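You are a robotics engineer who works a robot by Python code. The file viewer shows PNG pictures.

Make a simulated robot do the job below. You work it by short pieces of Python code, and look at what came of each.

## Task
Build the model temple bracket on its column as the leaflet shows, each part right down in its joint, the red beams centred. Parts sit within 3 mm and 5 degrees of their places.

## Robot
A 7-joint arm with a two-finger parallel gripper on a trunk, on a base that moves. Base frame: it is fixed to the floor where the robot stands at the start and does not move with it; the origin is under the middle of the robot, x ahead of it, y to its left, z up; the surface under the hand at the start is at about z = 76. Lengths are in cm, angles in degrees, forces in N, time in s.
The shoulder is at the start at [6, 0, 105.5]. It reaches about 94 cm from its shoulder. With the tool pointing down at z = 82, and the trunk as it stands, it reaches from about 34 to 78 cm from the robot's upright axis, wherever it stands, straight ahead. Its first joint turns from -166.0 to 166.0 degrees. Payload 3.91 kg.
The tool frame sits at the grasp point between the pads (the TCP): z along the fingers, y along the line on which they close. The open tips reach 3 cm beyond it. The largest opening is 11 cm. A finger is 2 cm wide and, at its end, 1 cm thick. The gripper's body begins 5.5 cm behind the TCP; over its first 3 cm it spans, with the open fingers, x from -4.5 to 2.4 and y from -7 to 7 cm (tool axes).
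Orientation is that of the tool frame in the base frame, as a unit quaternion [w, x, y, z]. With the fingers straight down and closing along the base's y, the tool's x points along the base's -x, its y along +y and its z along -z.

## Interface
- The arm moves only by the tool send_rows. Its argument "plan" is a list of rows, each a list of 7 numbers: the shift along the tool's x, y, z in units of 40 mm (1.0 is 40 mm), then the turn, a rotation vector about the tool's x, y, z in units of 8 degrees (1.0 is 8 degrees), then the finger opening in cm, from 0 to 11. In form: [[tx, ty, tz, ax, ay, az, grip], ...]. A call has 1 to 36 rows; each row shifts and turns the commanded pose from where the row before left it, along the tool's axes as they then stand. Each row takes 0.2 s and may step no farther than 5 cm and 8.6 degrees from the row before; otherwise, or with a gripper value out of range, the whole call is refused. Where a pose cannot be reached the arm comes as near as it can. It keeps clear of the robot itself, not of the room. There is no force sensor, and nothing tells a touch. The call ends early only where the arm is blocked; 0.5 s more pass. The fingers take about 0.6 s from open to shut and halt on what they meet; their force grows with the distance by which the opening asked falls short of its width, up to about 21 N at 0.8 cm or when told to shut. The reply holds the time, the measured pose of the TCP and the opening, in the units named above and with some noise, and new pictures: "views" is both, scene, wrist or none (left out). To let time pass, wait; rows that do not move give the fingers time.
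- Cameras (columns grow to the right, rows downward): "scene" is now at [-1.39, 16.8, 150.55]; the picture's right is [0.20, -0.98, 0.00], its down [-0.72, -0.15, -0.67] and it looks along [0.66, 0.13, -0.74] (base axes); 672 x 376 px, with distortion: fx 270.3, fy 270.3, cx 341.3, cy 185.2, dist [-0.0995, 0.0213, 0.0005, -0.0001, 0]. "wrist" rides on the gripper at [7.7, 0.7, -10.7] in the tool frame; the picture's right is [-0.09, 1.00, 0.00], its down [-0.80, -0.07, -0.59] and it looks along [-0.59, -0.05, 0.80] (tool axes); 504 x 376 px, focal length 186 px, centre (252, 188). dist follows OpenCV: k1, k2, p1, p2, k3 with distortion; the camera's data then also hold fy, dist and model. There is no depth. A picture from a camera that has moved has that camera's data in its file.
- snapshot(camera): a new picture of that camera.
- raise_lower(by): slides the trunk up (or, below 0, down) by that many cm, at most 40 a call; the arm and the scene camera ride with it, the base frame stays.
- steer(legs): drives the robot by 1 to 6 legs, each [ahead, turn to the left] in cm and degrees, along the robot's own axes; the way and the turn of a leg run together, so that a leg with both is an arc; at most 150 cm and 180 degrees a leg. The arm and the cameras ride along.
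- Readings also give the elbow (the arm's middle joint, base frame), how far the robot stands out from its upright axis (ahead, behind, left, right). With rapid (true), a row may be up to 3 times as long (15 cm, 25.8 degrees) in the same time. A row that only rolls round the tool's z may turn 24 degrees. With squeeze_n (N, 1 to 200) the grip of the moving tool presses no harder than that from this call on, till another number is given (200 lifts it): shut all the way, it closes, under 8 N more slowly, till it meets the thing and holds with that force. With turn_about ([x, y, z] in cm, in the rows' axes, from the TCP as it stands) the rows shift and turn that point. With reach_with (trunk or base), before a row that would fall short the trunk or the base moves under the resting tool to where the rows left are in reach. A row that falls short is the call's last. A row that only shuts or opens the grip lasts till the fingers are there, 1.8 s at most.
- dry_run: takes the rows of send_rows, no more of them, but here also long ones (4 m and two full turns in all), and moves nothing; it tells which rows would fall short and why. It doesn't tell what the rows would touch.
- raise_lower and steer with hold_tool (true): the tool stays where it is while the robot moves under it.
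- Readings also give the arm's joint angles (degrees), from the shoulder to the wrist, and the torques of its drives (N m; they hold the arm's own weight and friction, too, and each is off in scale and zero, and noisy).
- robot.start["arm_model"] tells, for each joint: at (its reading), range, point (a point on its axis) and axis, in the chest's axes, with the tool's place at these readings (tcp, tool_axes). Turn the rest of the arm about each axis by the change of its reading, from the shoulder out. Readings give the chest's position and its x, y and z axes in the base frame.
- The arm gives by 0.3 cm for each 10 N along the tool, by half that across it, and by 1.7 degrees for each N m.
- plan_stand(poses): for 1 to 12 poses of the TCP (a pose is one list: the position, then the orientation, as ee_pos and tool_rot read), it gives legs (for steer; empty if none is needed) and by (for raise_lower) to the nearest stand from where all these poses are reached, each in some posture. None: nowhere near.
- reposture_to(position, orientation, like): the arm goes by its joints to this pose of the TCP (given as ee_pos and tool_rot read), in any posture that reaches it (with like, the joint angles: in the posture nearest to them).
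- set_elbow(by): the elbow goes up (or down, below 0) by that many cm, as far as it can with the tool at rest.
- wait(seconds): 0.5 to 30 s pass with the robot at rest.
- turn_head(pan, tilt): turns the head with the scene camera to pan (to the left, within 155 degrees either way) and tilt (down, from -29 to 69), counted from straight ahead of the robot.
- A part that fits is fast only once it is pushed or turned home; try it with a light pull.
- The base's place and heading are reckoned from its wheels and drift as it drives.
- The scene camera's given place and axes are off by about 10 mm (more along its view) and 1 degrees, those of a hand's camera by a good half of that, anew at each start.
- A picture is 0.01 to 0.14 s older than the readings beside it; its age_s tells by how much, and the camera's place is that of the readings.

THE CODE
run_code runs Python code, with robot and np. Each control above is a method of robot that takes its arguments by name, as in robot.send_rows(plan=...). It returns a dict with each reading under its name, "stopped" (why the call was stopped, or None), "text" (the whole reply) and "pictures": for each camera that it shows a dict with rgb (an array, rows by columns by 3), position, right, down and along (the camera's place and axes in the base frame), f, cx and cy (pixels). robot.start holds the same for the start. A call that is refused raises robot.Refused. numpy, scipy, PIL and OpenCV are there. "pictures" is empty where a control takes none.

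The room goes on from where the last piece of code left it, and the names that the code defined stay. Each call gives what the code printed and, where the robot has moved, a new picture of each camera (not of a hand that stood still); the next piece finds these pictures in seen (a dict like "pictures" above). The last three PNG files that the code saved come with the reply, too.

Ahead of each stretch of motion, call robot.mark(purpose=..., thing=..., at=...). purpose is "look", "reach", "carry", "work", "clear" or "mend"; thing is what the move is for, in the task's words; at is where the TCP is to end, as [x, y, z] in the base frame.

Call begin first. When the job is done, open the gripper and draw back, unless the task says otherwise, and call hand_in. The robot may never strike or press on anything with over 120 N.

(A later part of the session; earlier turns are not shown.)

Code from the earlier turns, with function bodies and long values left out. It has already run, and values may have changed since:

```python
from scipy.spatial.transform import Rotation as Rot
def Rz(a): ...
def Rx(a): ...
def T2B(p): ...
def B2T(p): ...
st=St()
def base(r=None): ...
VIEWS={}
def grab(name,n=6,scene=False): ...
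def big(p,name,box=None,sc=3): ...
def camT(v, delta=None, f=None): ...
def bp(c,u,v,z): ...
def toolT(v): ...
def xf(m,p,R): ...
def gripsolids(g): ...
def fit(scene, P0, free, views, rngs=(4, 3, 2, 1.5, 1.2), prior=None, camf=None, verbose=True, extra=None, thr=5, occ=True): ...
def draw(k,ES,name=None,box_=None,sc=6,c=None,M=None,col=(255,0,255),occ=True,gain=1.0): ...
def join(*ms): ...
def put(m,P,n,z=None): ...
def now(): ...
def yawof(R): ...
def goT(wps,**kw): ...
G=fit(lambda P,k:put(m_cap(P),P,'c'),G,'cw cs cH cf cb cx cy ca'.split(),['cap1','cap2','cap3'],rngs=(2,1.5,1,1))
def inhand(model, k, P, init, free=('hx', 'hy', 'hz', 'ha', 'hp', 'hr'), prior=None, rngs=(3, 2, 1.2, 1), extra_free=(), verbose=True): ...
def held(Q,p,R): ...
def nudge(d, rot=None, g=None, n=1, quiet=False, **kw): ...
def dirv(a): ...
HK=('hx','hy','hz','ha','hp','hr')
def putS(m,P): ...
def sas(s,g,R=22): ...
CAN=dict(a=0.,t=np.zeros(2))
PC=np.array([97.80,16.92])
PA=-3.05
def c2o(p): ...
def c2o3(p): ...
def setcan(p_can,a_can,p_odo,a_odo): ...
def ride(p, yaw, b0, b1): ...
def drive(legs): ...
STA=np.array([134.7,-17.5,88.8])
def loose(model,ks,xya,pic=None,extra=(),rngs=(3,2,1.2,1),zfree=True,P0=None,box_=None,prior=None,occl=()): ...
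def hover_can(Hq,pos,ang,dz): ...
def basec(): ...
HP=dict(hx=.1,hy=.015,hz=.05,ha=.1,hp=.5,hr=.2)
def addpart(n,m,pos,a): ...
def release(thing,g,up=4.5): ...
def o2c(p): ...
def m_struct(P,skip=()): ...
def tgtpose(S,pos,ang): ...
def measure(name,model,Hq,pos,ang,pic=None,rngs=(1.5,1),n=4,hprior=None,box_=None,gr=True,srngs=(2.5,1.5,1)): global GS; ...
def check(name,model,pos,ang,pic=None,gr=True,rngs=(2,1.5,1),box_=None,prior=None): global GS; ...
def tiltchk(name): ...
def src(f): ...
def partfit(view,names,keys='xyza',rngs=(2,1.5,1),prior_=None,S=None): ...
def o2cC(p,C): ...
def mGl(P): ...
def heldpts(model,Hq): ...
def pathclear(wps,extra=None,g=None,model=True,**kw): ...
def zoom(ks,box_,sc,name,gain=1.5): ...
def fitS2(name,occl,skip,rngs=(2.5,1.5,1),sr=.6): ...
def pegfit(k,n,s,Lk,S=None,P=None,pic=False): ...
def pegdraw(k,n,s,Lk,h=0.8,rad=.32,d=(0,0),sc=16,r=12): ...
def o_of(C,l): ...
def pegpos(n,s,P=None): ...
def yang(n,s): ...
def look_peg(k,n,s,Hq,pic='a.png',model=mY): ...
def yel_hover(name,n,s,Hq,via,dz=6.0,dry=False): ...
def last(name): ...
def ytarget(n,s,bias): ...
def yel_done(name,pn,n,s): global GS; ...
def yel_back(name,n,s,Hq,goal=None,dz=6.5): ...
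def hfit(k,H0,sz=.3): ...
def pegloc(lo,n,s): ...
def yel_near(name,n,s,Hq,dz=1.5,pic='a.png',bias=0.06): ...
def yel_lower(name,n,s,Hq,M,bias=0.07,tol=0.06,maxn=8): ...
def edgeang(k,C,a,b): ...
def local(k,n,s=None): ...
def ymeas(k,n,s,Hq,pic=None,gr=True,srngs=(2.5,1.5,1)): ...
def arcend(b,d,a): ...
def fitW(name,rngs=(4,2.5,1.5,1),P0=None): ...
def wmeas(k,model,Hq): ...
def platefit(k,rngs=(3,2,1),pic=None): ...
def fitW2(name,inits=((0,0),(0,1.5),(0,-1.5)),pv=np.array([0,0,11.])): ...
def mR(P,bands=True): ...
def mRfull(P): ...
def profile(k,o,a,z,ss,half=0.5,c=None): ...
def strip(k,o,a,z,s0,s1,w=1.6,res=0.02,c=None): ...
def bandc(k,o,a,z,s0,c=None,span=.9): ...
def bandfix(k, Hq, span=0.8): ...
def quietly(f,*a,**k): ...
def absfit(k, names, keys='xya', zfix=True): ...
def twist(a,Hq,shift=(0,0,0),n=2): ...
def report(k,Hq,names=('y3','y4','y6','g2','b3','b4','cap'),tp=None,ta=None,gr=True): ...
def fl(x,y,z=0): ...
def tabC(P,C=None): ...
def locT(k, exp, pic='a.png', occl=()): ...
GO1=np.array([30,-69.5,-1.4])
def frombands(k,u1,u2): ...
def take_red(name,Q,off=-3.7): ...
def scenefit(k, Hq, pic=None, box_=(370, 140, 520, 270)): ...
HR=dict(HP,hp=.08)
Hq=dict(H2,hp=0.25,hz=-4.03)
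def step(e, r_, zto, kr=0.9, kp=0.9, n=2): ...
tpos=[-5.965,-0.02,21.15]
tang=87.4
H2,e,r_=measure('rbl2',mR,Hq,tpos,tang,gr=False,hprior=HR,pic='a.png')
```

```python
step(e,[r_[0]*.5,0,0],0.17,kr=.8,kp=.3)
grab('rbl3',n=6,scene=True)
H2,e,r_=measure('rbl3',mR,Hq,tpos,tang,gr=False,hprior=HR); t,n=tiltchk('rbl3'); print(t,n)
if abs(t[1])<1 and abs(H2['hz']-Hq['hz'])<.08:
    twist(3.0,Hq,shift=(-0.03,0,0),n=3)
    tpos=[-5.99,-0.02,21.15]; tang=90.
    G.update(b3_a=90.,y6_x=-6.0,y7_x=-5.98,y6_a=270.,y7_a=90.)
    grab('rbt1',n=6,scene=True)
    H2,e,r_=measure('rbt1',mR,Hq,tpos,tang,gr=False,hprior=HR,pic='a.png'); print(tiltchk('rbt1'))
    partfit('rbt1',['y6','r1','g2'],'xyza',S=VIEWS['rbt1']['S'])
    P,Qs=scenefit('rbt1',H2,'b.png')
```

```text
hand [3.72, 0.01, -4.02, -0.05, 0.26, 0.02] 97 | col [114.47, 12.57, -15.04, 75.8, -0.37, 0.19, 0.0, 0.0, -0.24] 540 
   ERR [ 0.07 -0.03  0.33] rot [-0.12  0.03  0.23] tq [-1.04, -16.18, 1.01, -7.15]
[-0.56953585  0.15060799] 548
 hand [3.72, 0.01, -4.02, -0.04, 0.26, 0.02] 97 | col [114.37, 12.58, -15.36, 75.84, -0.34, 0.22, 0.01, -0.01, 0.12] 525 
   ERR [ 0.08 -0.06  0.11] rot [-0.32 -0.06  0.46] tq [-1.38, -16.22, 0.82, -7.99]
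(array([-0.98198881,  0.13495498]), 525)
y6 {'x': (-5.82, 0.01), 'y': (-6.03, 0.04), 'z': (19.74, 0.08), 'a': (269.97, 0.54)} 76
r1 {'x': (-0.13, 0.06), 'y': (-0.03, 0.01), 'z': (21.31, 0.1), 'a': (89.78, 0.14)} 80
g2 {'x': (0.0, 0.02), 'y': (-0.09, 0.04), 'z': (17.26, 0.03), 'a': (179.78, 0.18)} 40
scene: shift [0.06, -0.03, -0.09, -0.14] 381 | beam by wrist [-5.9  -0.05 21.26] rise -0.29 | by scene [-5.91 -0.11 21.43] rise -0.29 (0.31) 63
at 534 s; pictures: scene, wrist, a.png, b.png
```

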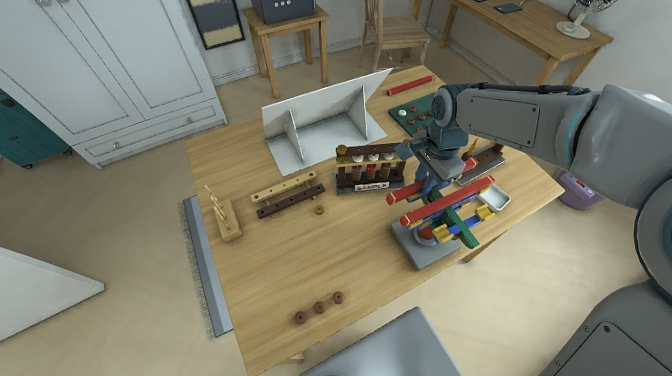

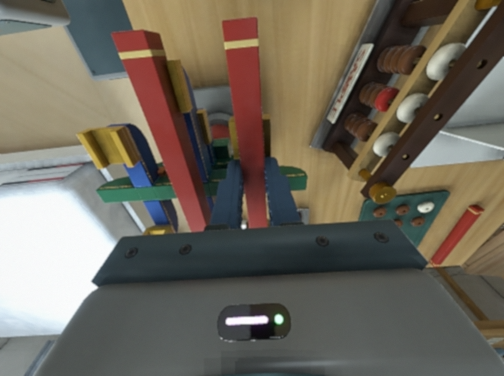

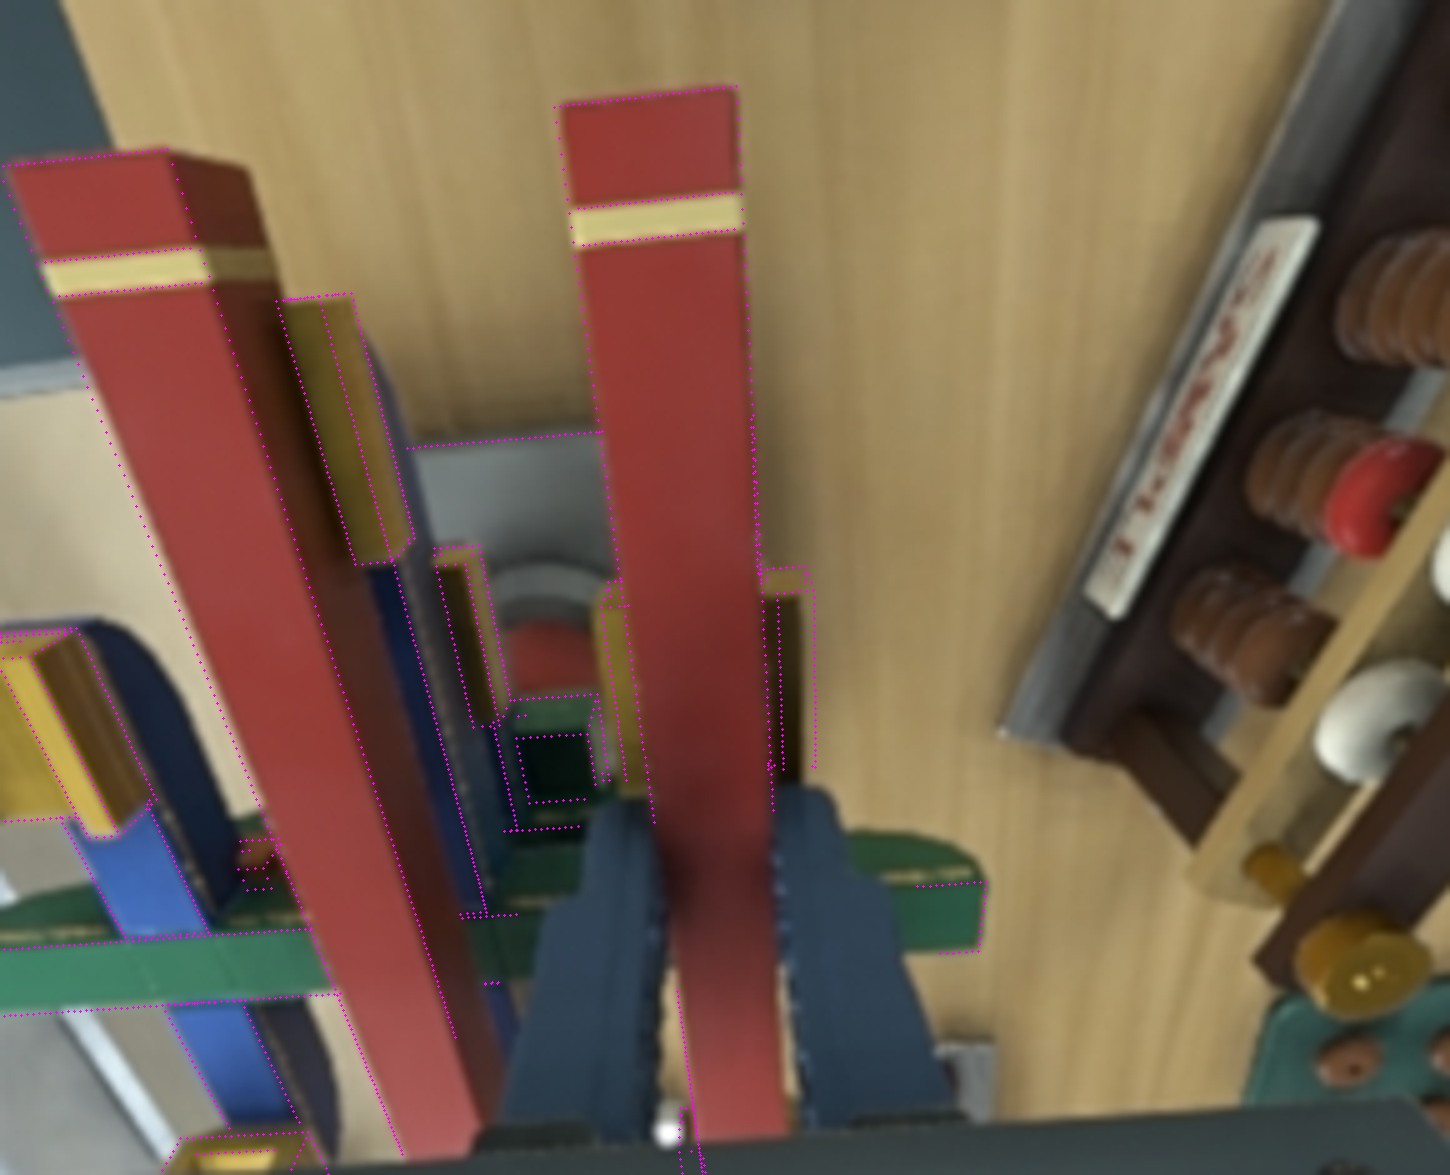

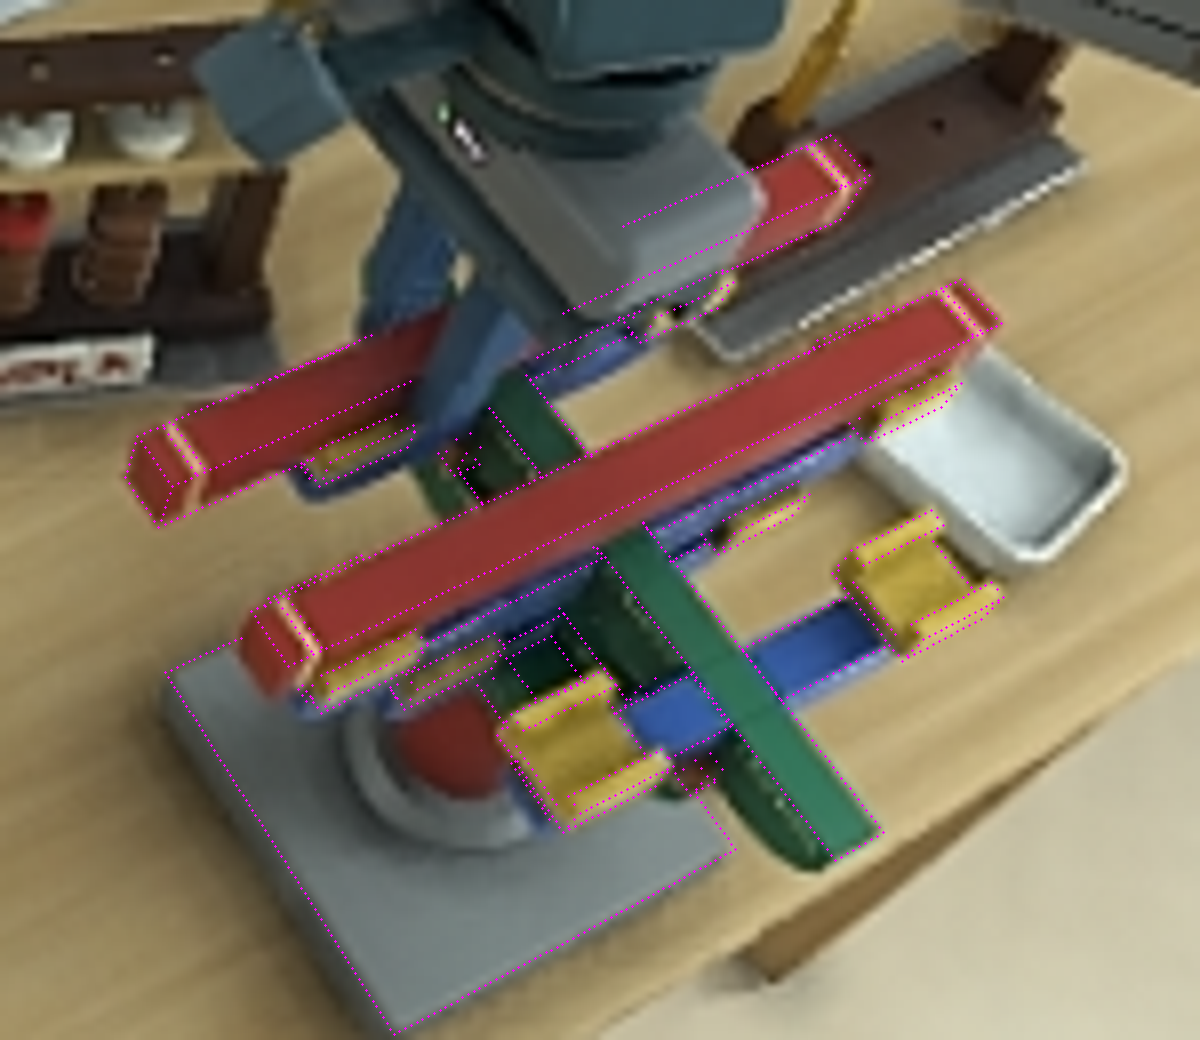

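```python
step(e+[0.02,0,0],[r_[0]*.6,0,0.8],0.04,kr=1,kp=1)
grab('rbt2',n=6,scene=True)
H2,e,r_=measure('rbt2',mR,Hq,tpos,tang,gr=False,hprior=HR,pic='a.png'); print(tiltchk('rbt2'))
partfit('rbt2',['y6','r1','g2'],'xyza',S=VIEWS['rbt2']['S'])
P,Qs=scenefit('rbt2',H2)
```

```text
hand [3.72, 0.0, -4.01, -0.05, 0.26, 0.05] 97 | col [114.44, 12.57, -14.97, 75.91, -0.59, 0.09, -0.0, 0.0, -0.22] 590 
   ERR [-0.05  0.07  0.21] rot [ 0.52  0.14 -0.11] tq [-1.31, -16.01, 1.47, -7.41]
(array([-1.02880396,  0.02728066]), 569)
y6 {'x': (-6.0, 0.01), 'y': (-6.05, 0.03), 'z': (19.76, 0.08), 'a': (269.9, 0.45)} 86
r1 {'x': (-0.08, 0.06), 'y': (-0.03, 0.01), 'z': (21.26, 0.1), 'a': (89.6, 0.13)} 81
g2 {'x': (0.0, 0.03), 'y': (-0.06, 0.04), 'z': (17.25, 0.03), 'a': (179.59, 0.2)} 40
scene: shift [-0.0, -0.01, -0.18, -0.27] 379 | beam by wrist [-6.05  0.03 21.36] rise 0.46 | by scene [-6.07 -0.05 21.53] rise 0.50 (0.30) 74
at 535 s; pictures: scene, wrist, a.png
```

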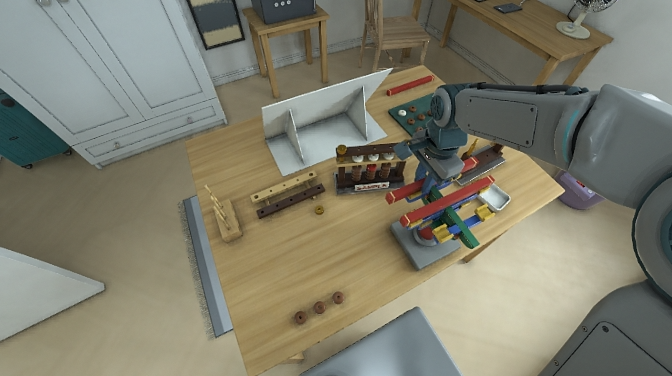

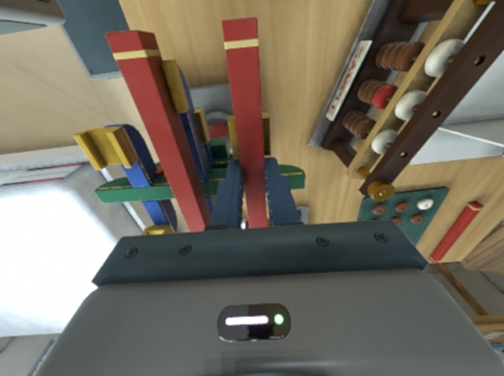

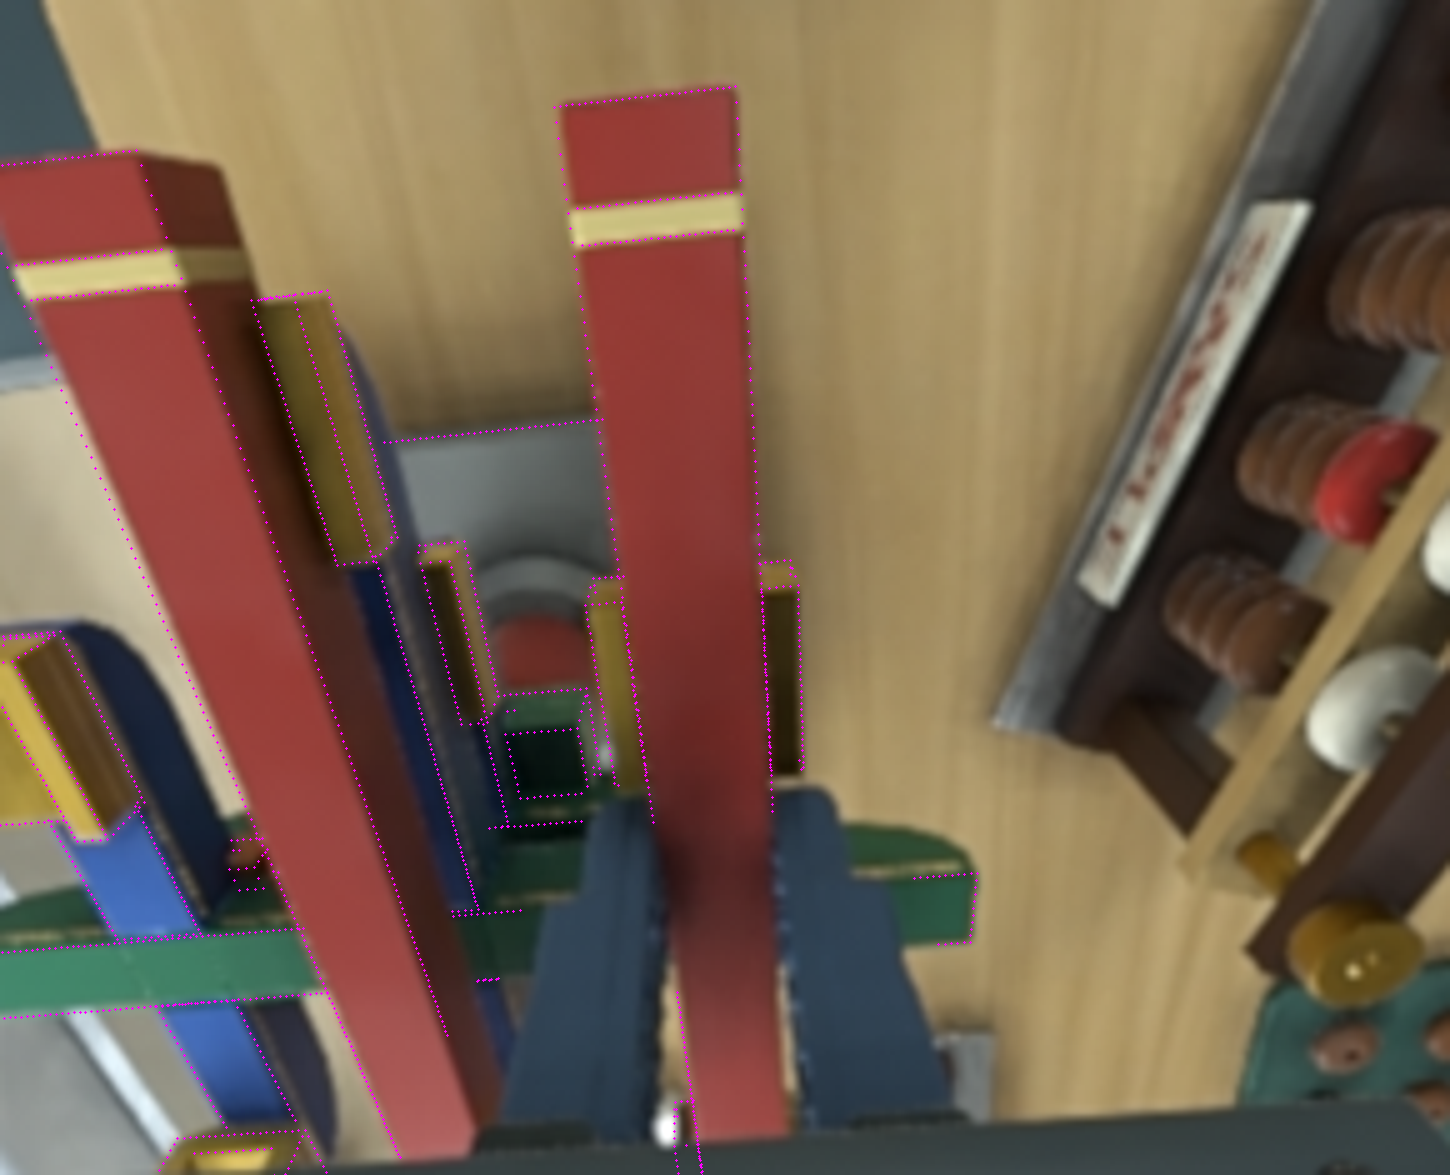

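```python
release('red beam',3.4,up=9.8)
grab('rbk',n=8,scene=True)
Qc=check('rbk',mR,[-5.99,0,21.15],90,pic='a.png',gr=False,box_=(110,20,330,235),rngs=(2,1.5,1))
addpart('r2',mR,[-5.99+Qc['ex'],Qc['ey'],21.2],90+Qc['ea'])
big(VIEWS['rbk_s'],'b.png',(370,140,520,270),8)
```

```text
col [114.44, 12.59, -15.27, 75.74, -0.34, -0.08, 0.01, 0.0, -0.09] SITS {'ex': (-0.04, 0.04), 'ey': (-0.01, 0.02), 'ez': (-0.05, 0.11), 'ea': (-0.16, 0.08), 'er': (-0.18, 0.57), 'ep': (-0.04, 0.97)} 167
at 537 s; pictures: scene, wrist, a.png, b.png
```

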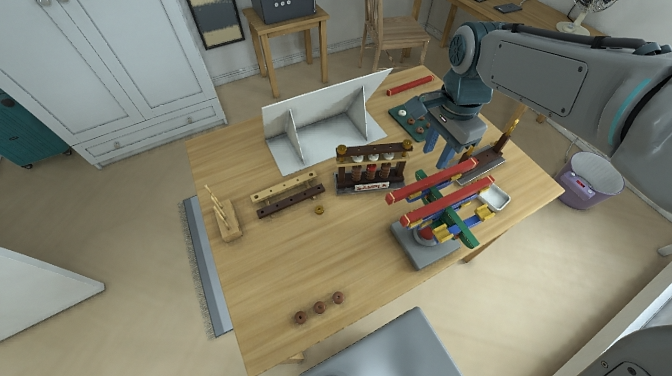

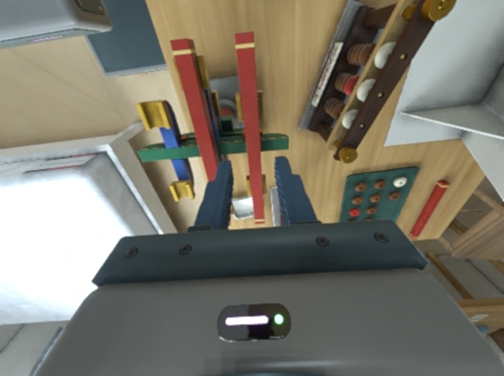

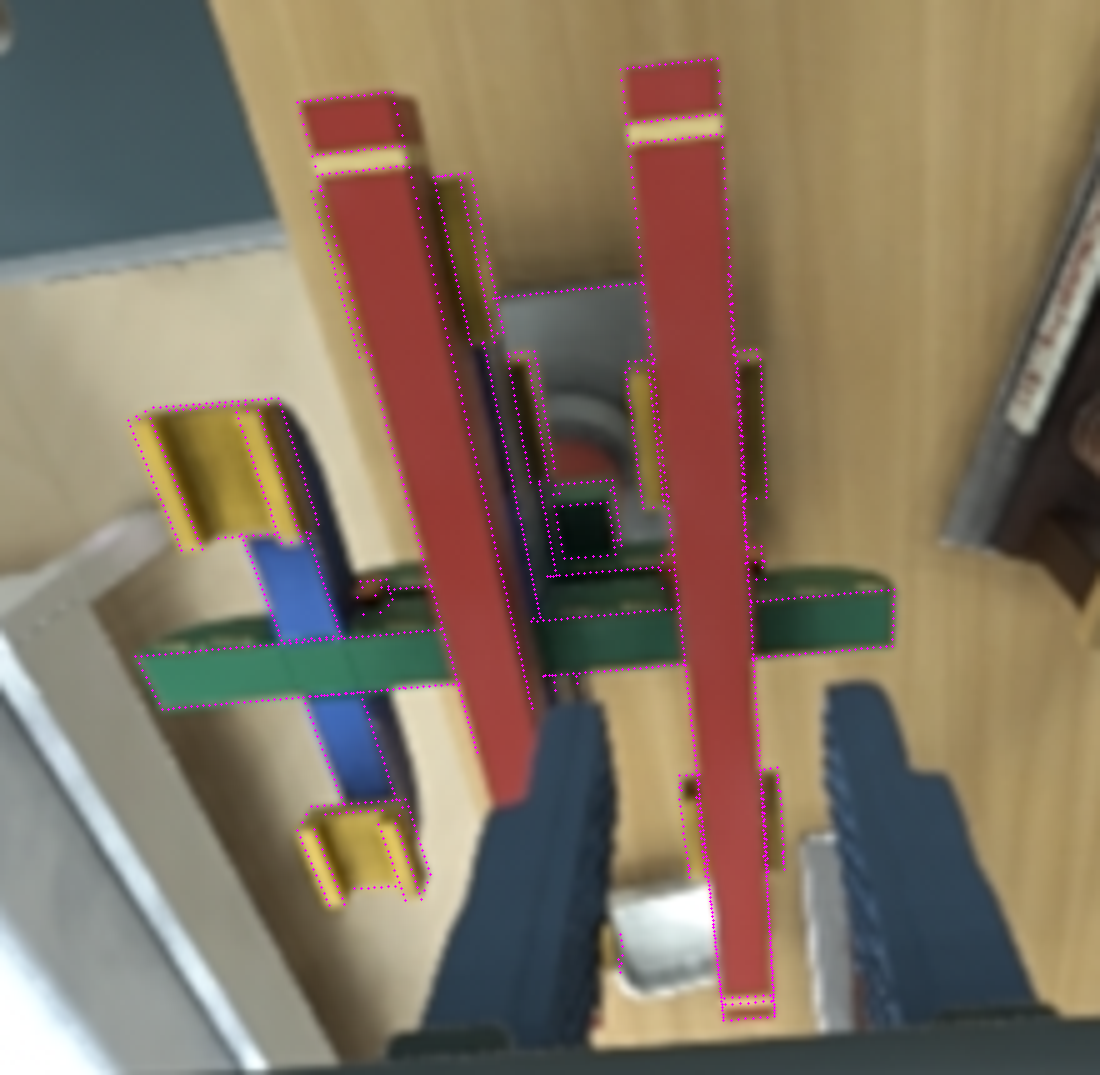

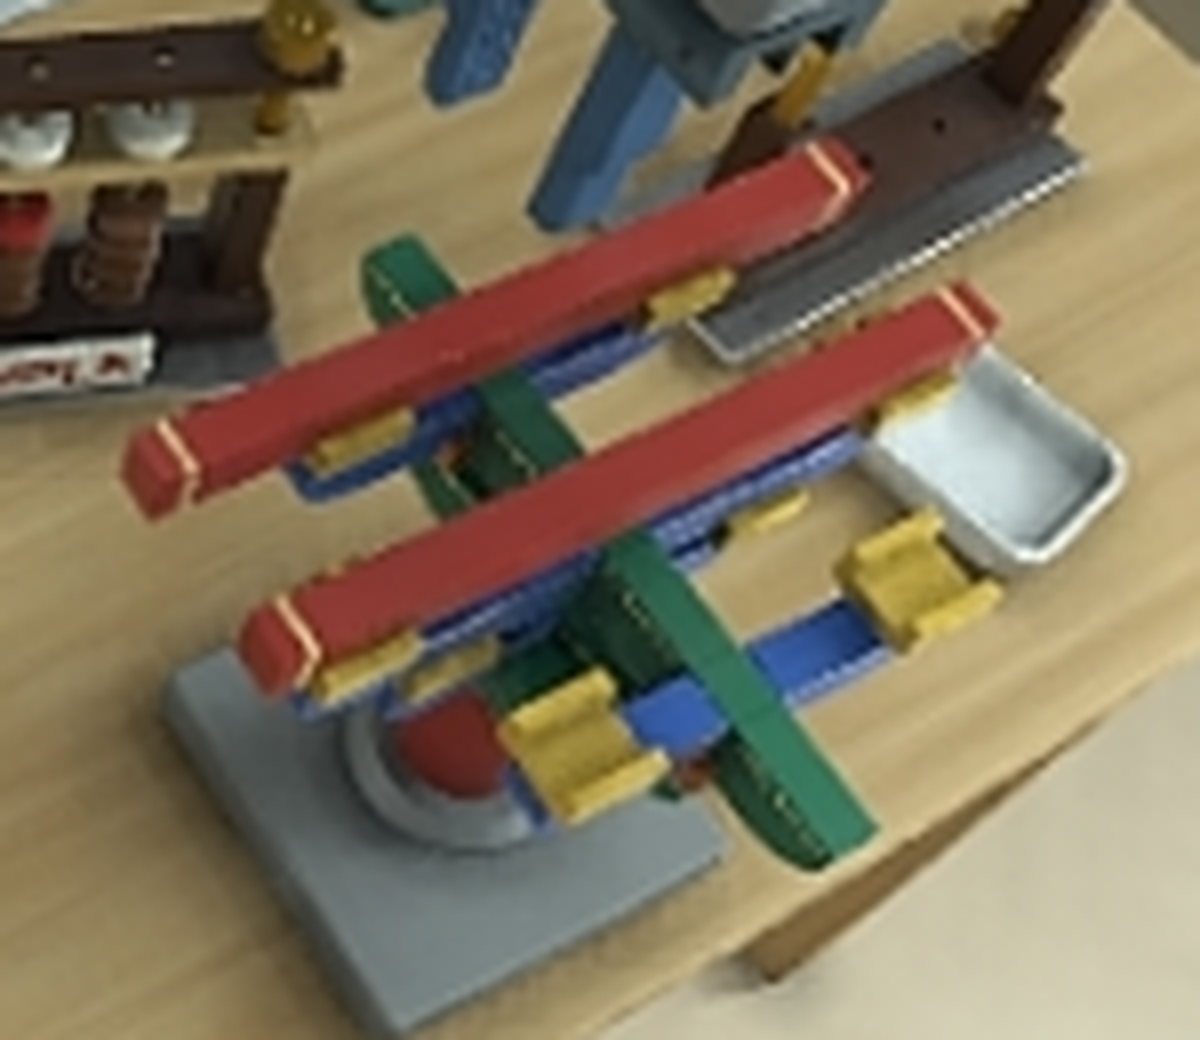

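```python
Cy=dict(a=-12.67,t=np.array([18.4,16.06])); c=camT(VIEWS['rby_s'])
A=o2cC(bp(c,256/2-.25,701/2-.25,77.9),Cy); B_=o2cC(bp(c,444/2-.25,604/2-.25,77.9),Cy); R1c=(A+B_)/2; R1a=np.degrees(np.arctan2(*(B_-A)[1::-1])); print(A,B_,R1c,R1a,np.linalg.norm(A-B_))
setcan(PC,PA,[VIEWS['rbk']['S']['px'],VIEWS['rbk']['S']['py']],VIEWS['rbk']['S']['pa']+VIEWS['rbk']['S']['wa']*.5); print(basec())
robot.mark(purpose='reach',thing='red beam',at=list(T2B(c2o3([R1c[0],R1c[1]+3.7,79.6]))))
legs=sas(base(),c2o(GO1)); print(legs); drive(legs)
grab('rcx',n=4,scene=True); locT('rcx_s',GO1)
```

```text
[37.75240652 70.14435284 77.9       ] [37.65934988 45.50966869 77.9       ] [37.7058782  57.82701077 77.9       ] -90.21643173041758 24.634859901519267
CAN -12.26 [15.27 16.83]
[134.11952646 -17.21227298  89.26297069]
[[-32.563608546411416, 0.0], [-34.8120816617222, -90.66297069461145], [-81.18920122318073, 0.0]]
stop None leg 2 base [ 31.55 -55.87 -15.2 ] chest z [0.0012, -0.0226, 0.9997]
t 547.4 T [ 71.93 -22.48 111.06] yaw -16.99 tilt [0.2  0.16] err [-0.5  -0.03  0.12] grip 3.42 J [-39.8, 23.9, 30.0, 89.5, -12.9, 70.9, 74.4] tq [-0.81, -16.16, 1.69, -8.29, 0.0, -0.01, -0.07]
coarse [  6.17  30.   -68.5   -1.9 ]
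bx=29.827(0.07) by=-68.242(0.04) bh=-2.046(0.04)
   {'rcx_s': (263, 0.65)}
CAN -13.15 [18.04 17.37]
base canonical [ 29.83 -68.24  -2.05]
at 547 s; pictures: scene, wrist, a.png
```

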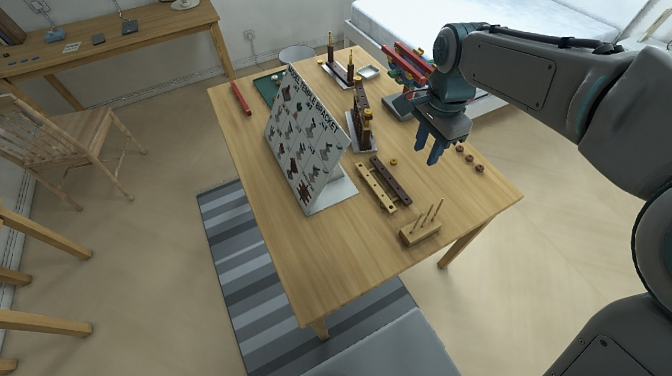

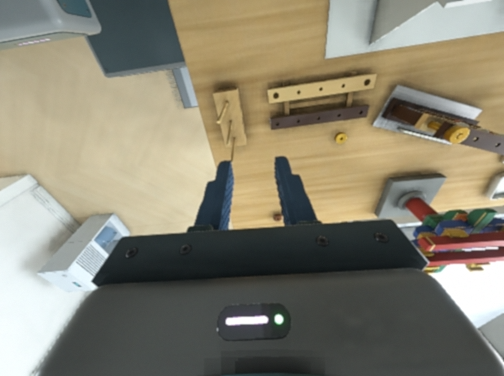

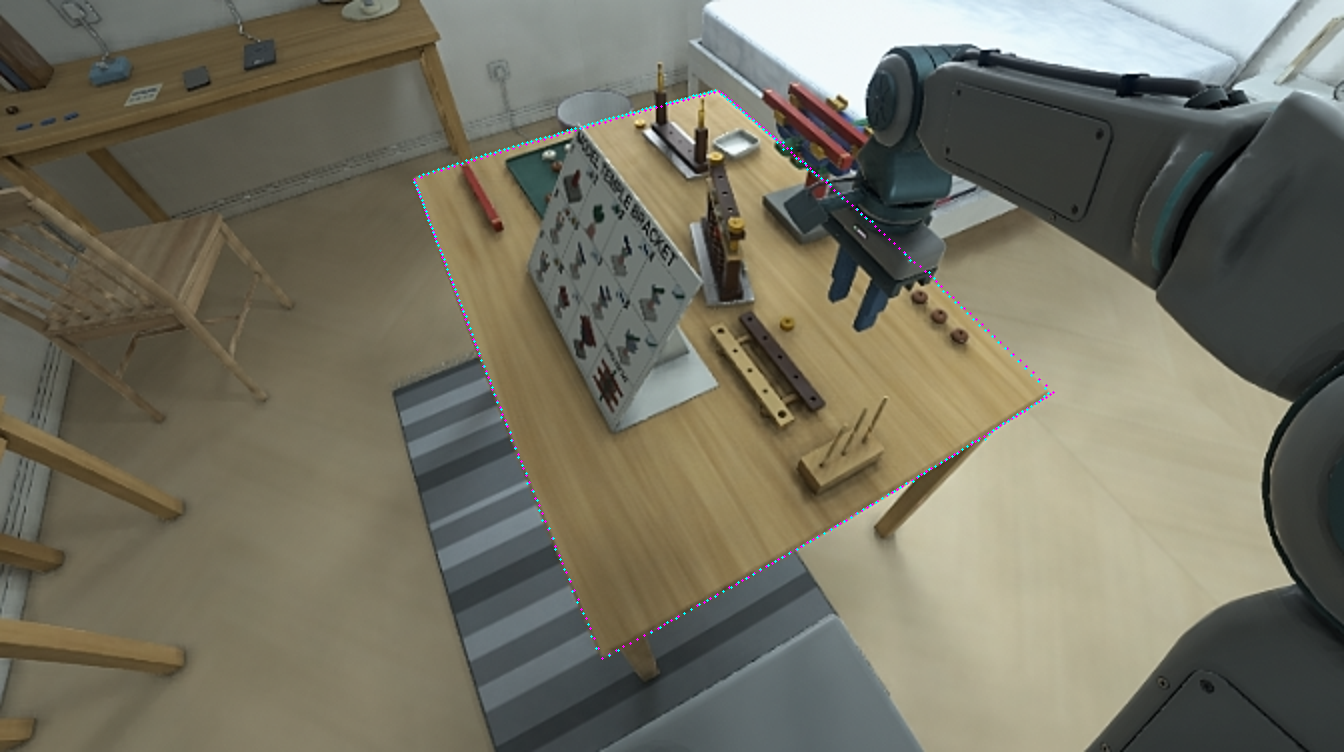

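```python
GO4=np.array([-8.5,56,-90.6]); legs=sas(base(),c2o(GO4)); print(legs)
robot.mark(purpose='reach',thing='red beam',at=list(T2B(c2o3([R1c[0],R1c[1]+3.7,79.6]))))
drive(legs)
grab('rcy',n=4,scene=True); locT('rcy_s',GO4)
```

```text
[[-18.187180500612495, 0.0], [-34.002352231197584, -88.55414892567543], [-101.3819493664649, 0.0]]
stop None leg 2 base [  22.72   72.05 -104.6 ] chest z [-0.0226, -0.0009, 0.9997]
t 557.6 T [ 56.47  32.09 110.94] yaw -106.73 tilt [ 0.28 -0.31] err [-0.08  0.56 -0.01] grip 3.42 J [-40.0, 23.8, 30.0, 89.9, -12.9, 70.4, 74.7] tq [-1.17, -15.45, 1.34, -8.34, -0.13, -0.01, -0.05]
coarse [  6.32 -10.5   55.   -89.6 ]
bx=-10.521(0.03) by=55.352(0.05) bh=-89.983(0.04)
   {'rcy_s': (262, 0.25)}
CAN -14.62 [18.93 15.83]
base canonical [-10.52  55.35 -89.98]
at 558 s; pictures: scene, wrist, a.png
```

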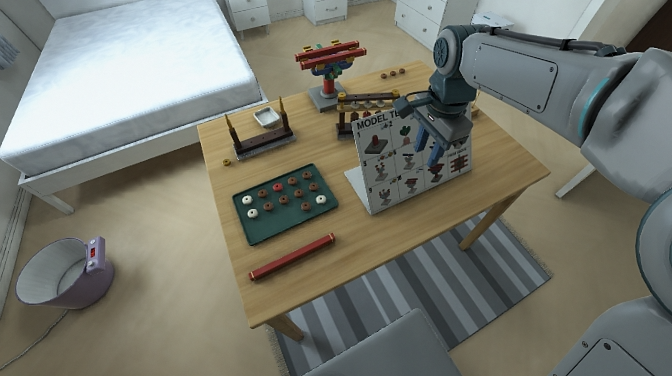

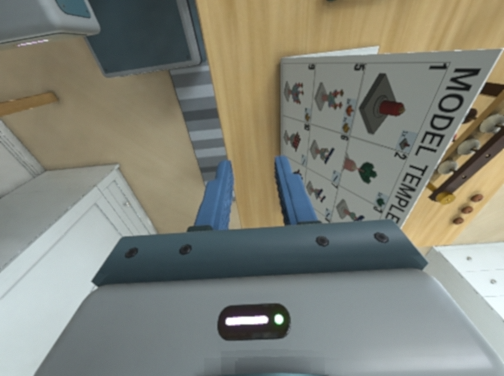

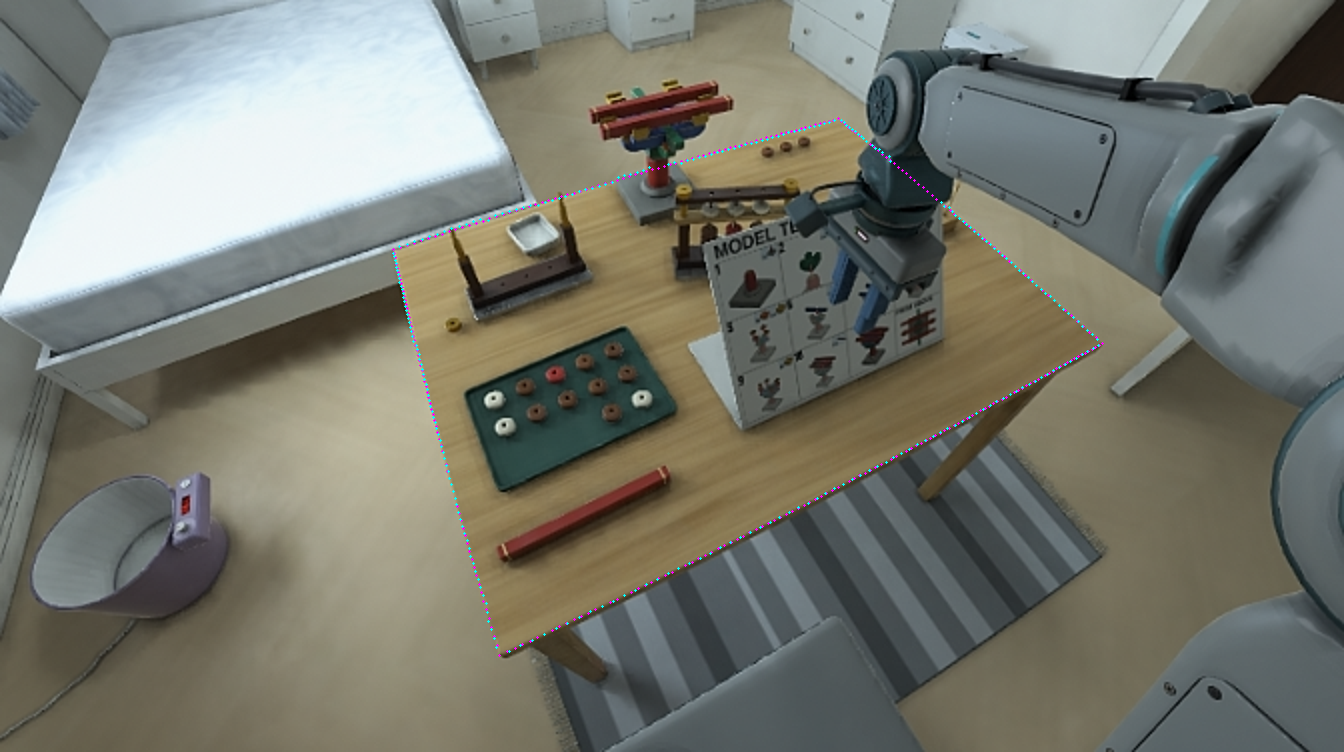

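```python
x=frombands('rcy_s',(503/2-.25,550/2-.25),(664/2-.25,471/2-.25))
Q=loose(mR,['rcy_s'],x,rngs=(1.5,1,1),zfree=False)
draw('rcy_s',put(mRfull(Q),Q,'o',Q['oz']),'a.png',(235,220,350,295),10)
oo=(Q['ox'],Q['oy']); ya=Q['oa']; print(o2c([*oo,ya]))
gp=np.r_[oo,G['zt']+.95+2.95]-3.7*dirv(ya); print(gp,o2cC(gp,CAN))
wps=[(gp+[0,0,21],ya,3.4),(gp+[0,0,13.7],None,None)]
pathclear(wps+[(gp,None,None)],blend=6,model=False)
goT(wps+[(gp,None,None)],blend=6,dry=True)
```

```text
band distance 24.66
ox=69.873(0.03) oy=62.582(0.07) oa=-104.045(0.25)
   {'rcy_s': (52, 0.11)}
[ 37.49669417  58.09332644 -89.42831157]
[70.77059426 66.17104614 79.6       ] [37.45977676 61.79314226 79.6       ]
18 rows {}
18 every row is in reach
at 558 s; pictures: scene, wrist, a.png
```

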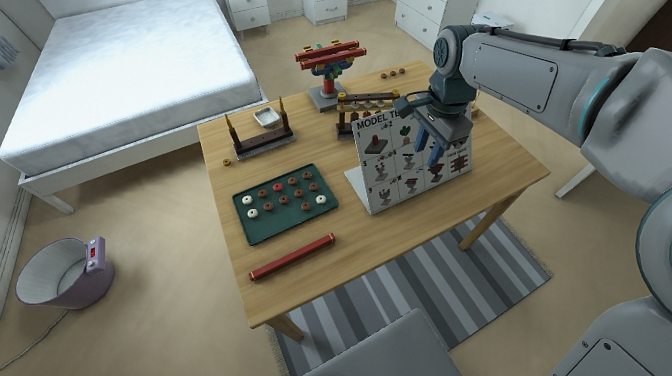

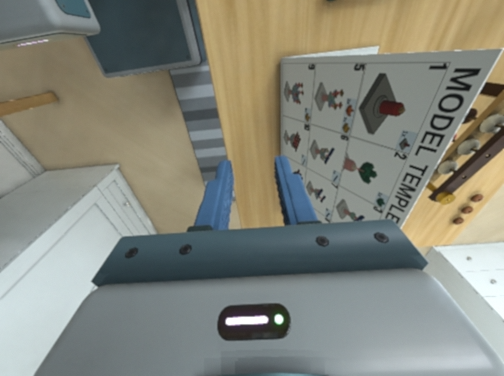

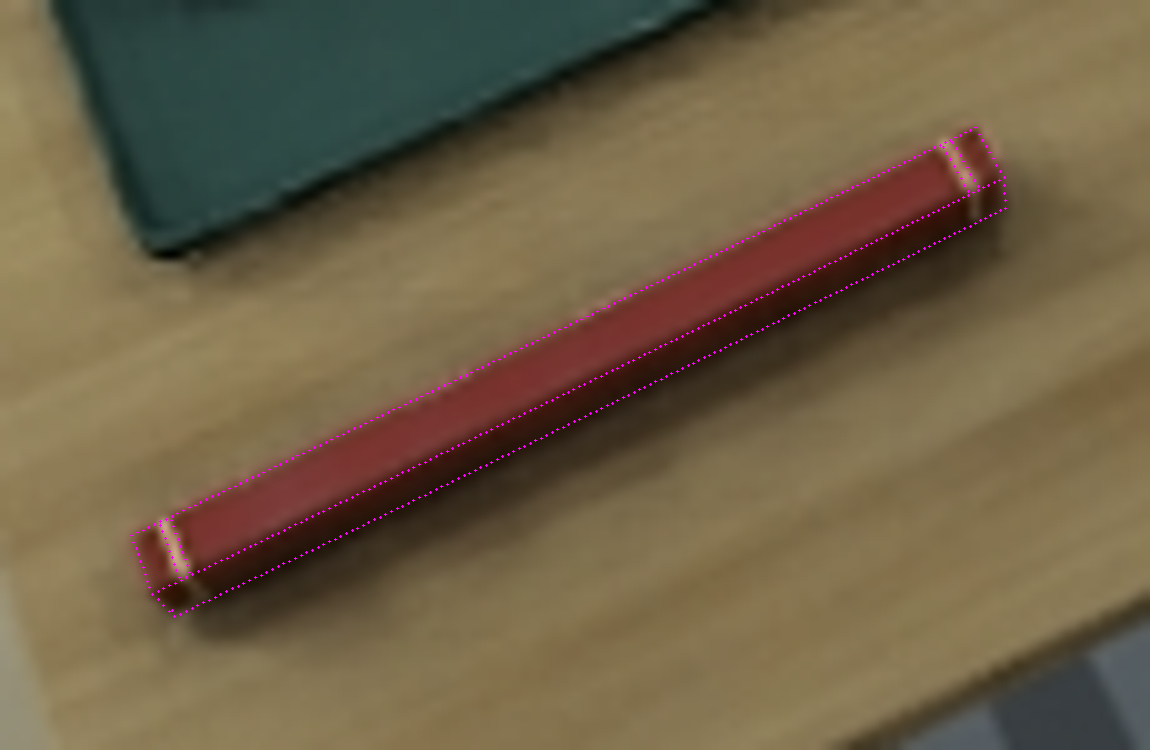

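```python
robot.mark(purpose='reach',thing='red beam',at=list(T2B(gp)))
r=goT(wps,blend=6); assert not r['stopped']
grab('rca')
Q=loose(mR,['rca'],(*oo,ya),rngs=(3,2,1.5,1),zfree=True)
draw('rca',put(mRfull(Q),Q,'o',Q['oz']),'a.png',(170,0,340,235),5)
oo=(Q['ox'],Q['oy']); a=bandc('rca',oo,Q['oa'],Q['oz']+2.2,-12); b=bandc('rca',oo,Q['oa'],Q['oz']+2.2,12,span=.6); print(a,b,b-a)
```

```text
t 561.6 T [70.65 66.79 92.61] yaw -104.07 tilt [ 0.09 -0.82] err [-0.12  0.62 -0.69] grip 3.42 J [-82.1, 38.9, 31.1, 101.0, -26.2, 48.5, 125.2] tq [-0.85, -18.75, 2.09, -6.36, -0.21, -0.08, 0.0]
ox=69.814(0.01) oy=62.414(0.02) oa=-104.034(0.07) oz=75.562(0.08)
   {'rca': (158, 0.17)}
-11.672723968589988 12.410425136376043 24.083149104966033
at 562 s; pictures: scene, wrist, a.png
```

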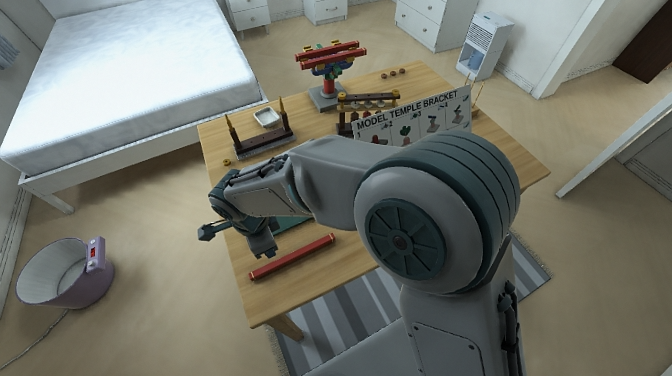

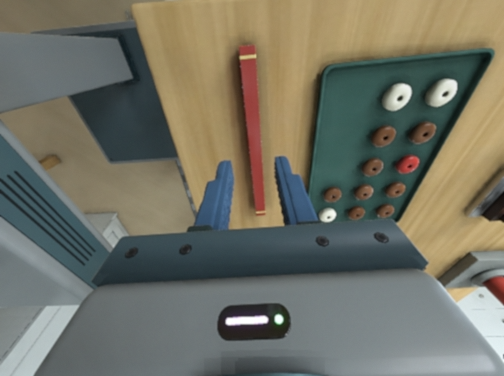

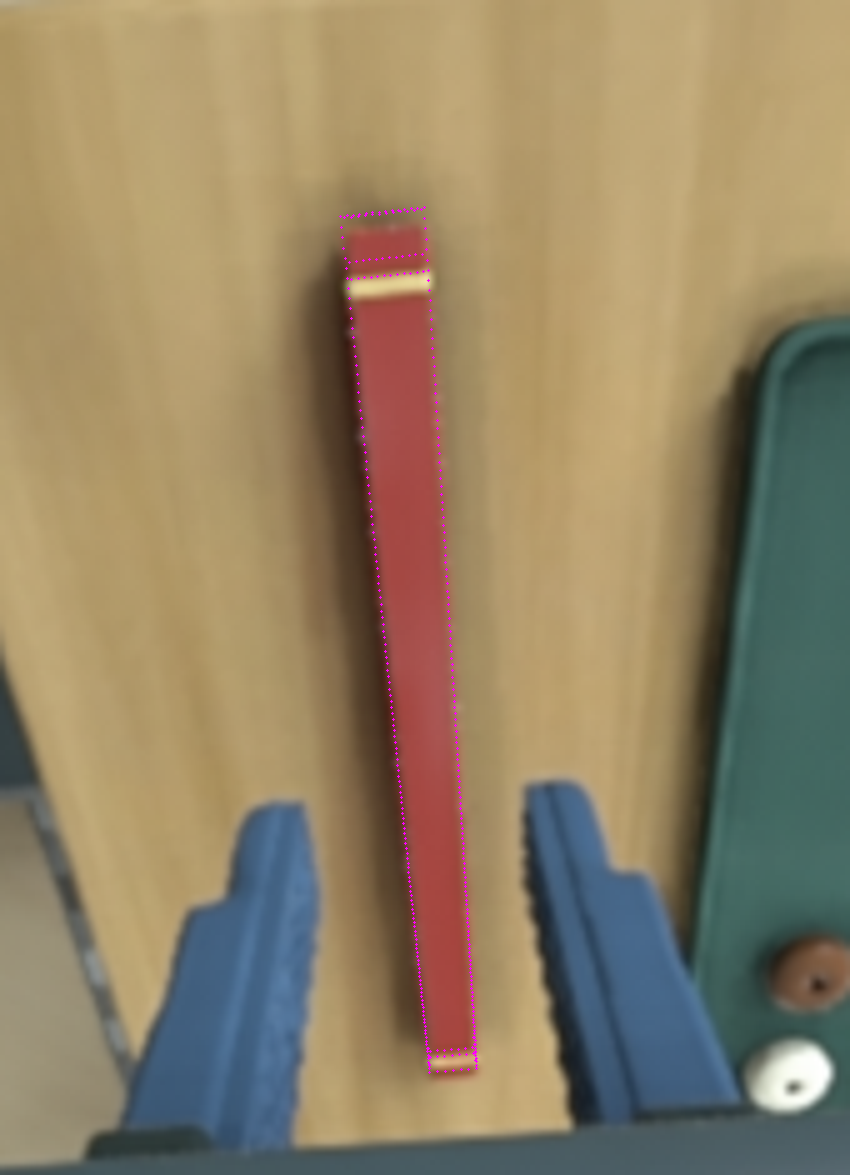

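```python
o2_=np.array(oo)+0.33*dirv(Q['oa'])[:2]
Q=loose(mR,['rca'],(*o2_,Q['oa']),rngs=(1.2,1,1),zfree=True)
oo=(Q['ox'],Q['oy']); a=bandc('rca',oo,Q['oa'],Q['oz']+2.2,-12); b=bandc('rca',oo,Q['oa'],Q['oz']+2.2,12,span=.6); print(a,b,b-a)
assert abs(a+12)<.1
Hq=take_red('rcc',Q)
```

```text
ox=69.737(0.01) oy=62.105(0.02) oa=-104.044(0.07) oz=75.621(0.07)
   {'rca': (168, 0.2)}
-11.99319441200829 12.093060123142966 24.086254535151255
t 564.4 T [70.69 65.38 79.49] yaw -104.04 tilt [-0.05 -0.6 ] err [ 0.05 -0.31 -0.11] grip 1.71 J [-85.6, 52.2, 23.7, 101.6, -34.3, 35.0, 130.0] tq [-0.68, -21.22, 2.21, -5.25, -0.15, -0.09, -0.07]
band shift 0.031 width 0.32
hx=3.405(0.01) hy=0.009(0.02) hz=-3.764(0.06) ha=0.232(0.11) hp=0.046(0.15) hr=0.019(0.20)
   {'rcc': (99, 0.29)}
t 564.4 T [70.69 65.38 79.49] yaw -104.04 tilt [-0.05 -0.6 ] err [ 0.05 -0.31 -0.11] grip 1.71 J [-85.6, 52.2, 23.7, 101.6, -34.3, 35.0, 130.0] tq [-0.68, -21.22, 2.21, -5.25, -0.15, -0.09, -0.07]
{'hx': np.float64(3.4037073743793806), 'hy': 0.04, 'hz': np.float64(-3.823951472293858), 'ha': 0.25, 'hp': 0.0, 'hr': 0.0}
at 564 s; pictures: scene, wrist, b.png
```

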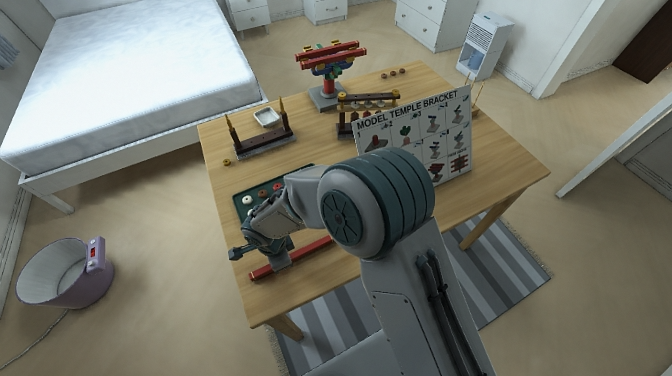

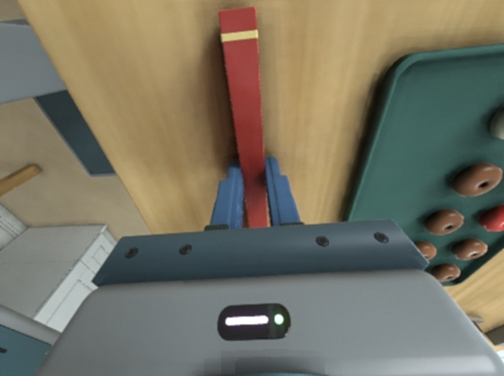

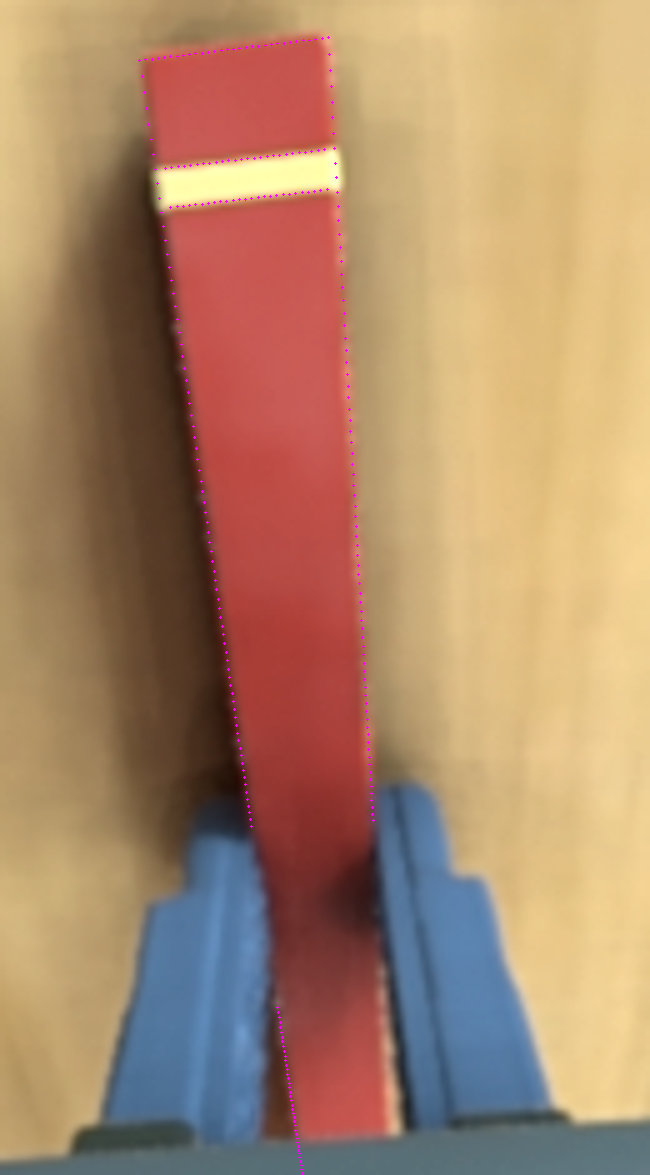

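```python
Hq=dict(Hq,hp=0.6,hz=-3.8); H0=bandfix('rcc',Hq)
Hq,scn=inhand(mR,'rcc',G,H0,prior=dict(hx=.3,hy=.05,hz=.06,ha=.3,hp=.08,hr=.2),rngs=(1.2,1)); Hq={k:Hq[k] for k in HK}
tpos=[5.99,-0.02,21.15]; tang=89.2
tp,tR=hover_can(Hq,tpos,tang,7.5); print(tp)
q,y=ride(tp,yawof(tR),base(),STA); p=B2T(st.p)
wps=[(p+[0,0,9],None,None),(q,y,None)]
pathclear(wps,heldpts(mR,Hq),model=False,blend=6); goT(wps,blend=6,dry=True); print(o2cC(q,CAN),y)
GO3=np.array([30,-73.,-1.4]); legs=sas(base(),c2o(GO3)); print(legs)
robot.mark(purpose='carry',thing='red beam',at=list(T2B(c2o3(tp-[0,0,7.5]))))
r=goT(wps,blend=6); assert not r['stopped']
drive(legs)
grab('rcz',n=4,scene=True); locT('rcz_s',GO3+[0,2,0])
print(sas(base(),c2o(STA)))
```

```text
band shift -0.016 width 0.31
hx=3.387(0.01) hy=0.005(0.02) hz=-3.780(0.05) ha=0.183(0.11) hp=0.610(0.08) hr=0.023(0.20)
   {'rcc': (100, 0.33)}
[103.54338379  13.16282848 108.09350598]
16 rows {}
16 every row is in reach
[ 21.33176371  25.41300241 108.09350598] -107.3323742765822
[[105.94286154598619, 0.0], [33.975099026535155, 88.48317194361346], [18.848444557165386, 0.0]]
t 568.7 T [ 46.31  34.96 108.21] yaw -106.94 tilt [-0.15 -0.37] err [ 0.32 -0.07  0.12] grip 1.71 J [-28.2, 11.4, 31.1, 110.6, -7.9, 60.8, 65.4] tq [-0.73, -11.56, 0.59, -8.57, -0.17, -0.03, -0.06]
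stop None leg 2 base [ 29.19 -61.24 -13.1 ] chest z [0.0017, -0.0225, 0.9997]
t 579.8 T [ 65.83 -36.71 108.1 ] yaw -15.54 tilt [0.46 0.  ] err [0.21 0.37 0.  ] grip 1.71 J [-28.1, 11.3, 31.1, 110.9, -7.7, 60.4, 65.3] tq [-1.08, -12.01, -0.03, -8.34, -0.19, 0.03, -0.08]
coarse [  6.29  31.   -72.5    1.6 ]
bx=30.627(0.08) by=-71.960(0.03) bh=1.404(0.04)
   {'rcz_s': (263, 0.75)}
CAN -14.5 [17.56 16.1 ]
base canonical [ 30.63 -71.96   1.4 ]
[[81.99400717866658, 0.0], [33.55750350255843, 87.39560553145799], [30.924796706865898, 0.0]]
at 580 s; pictures: scene, wrist, a.png
```

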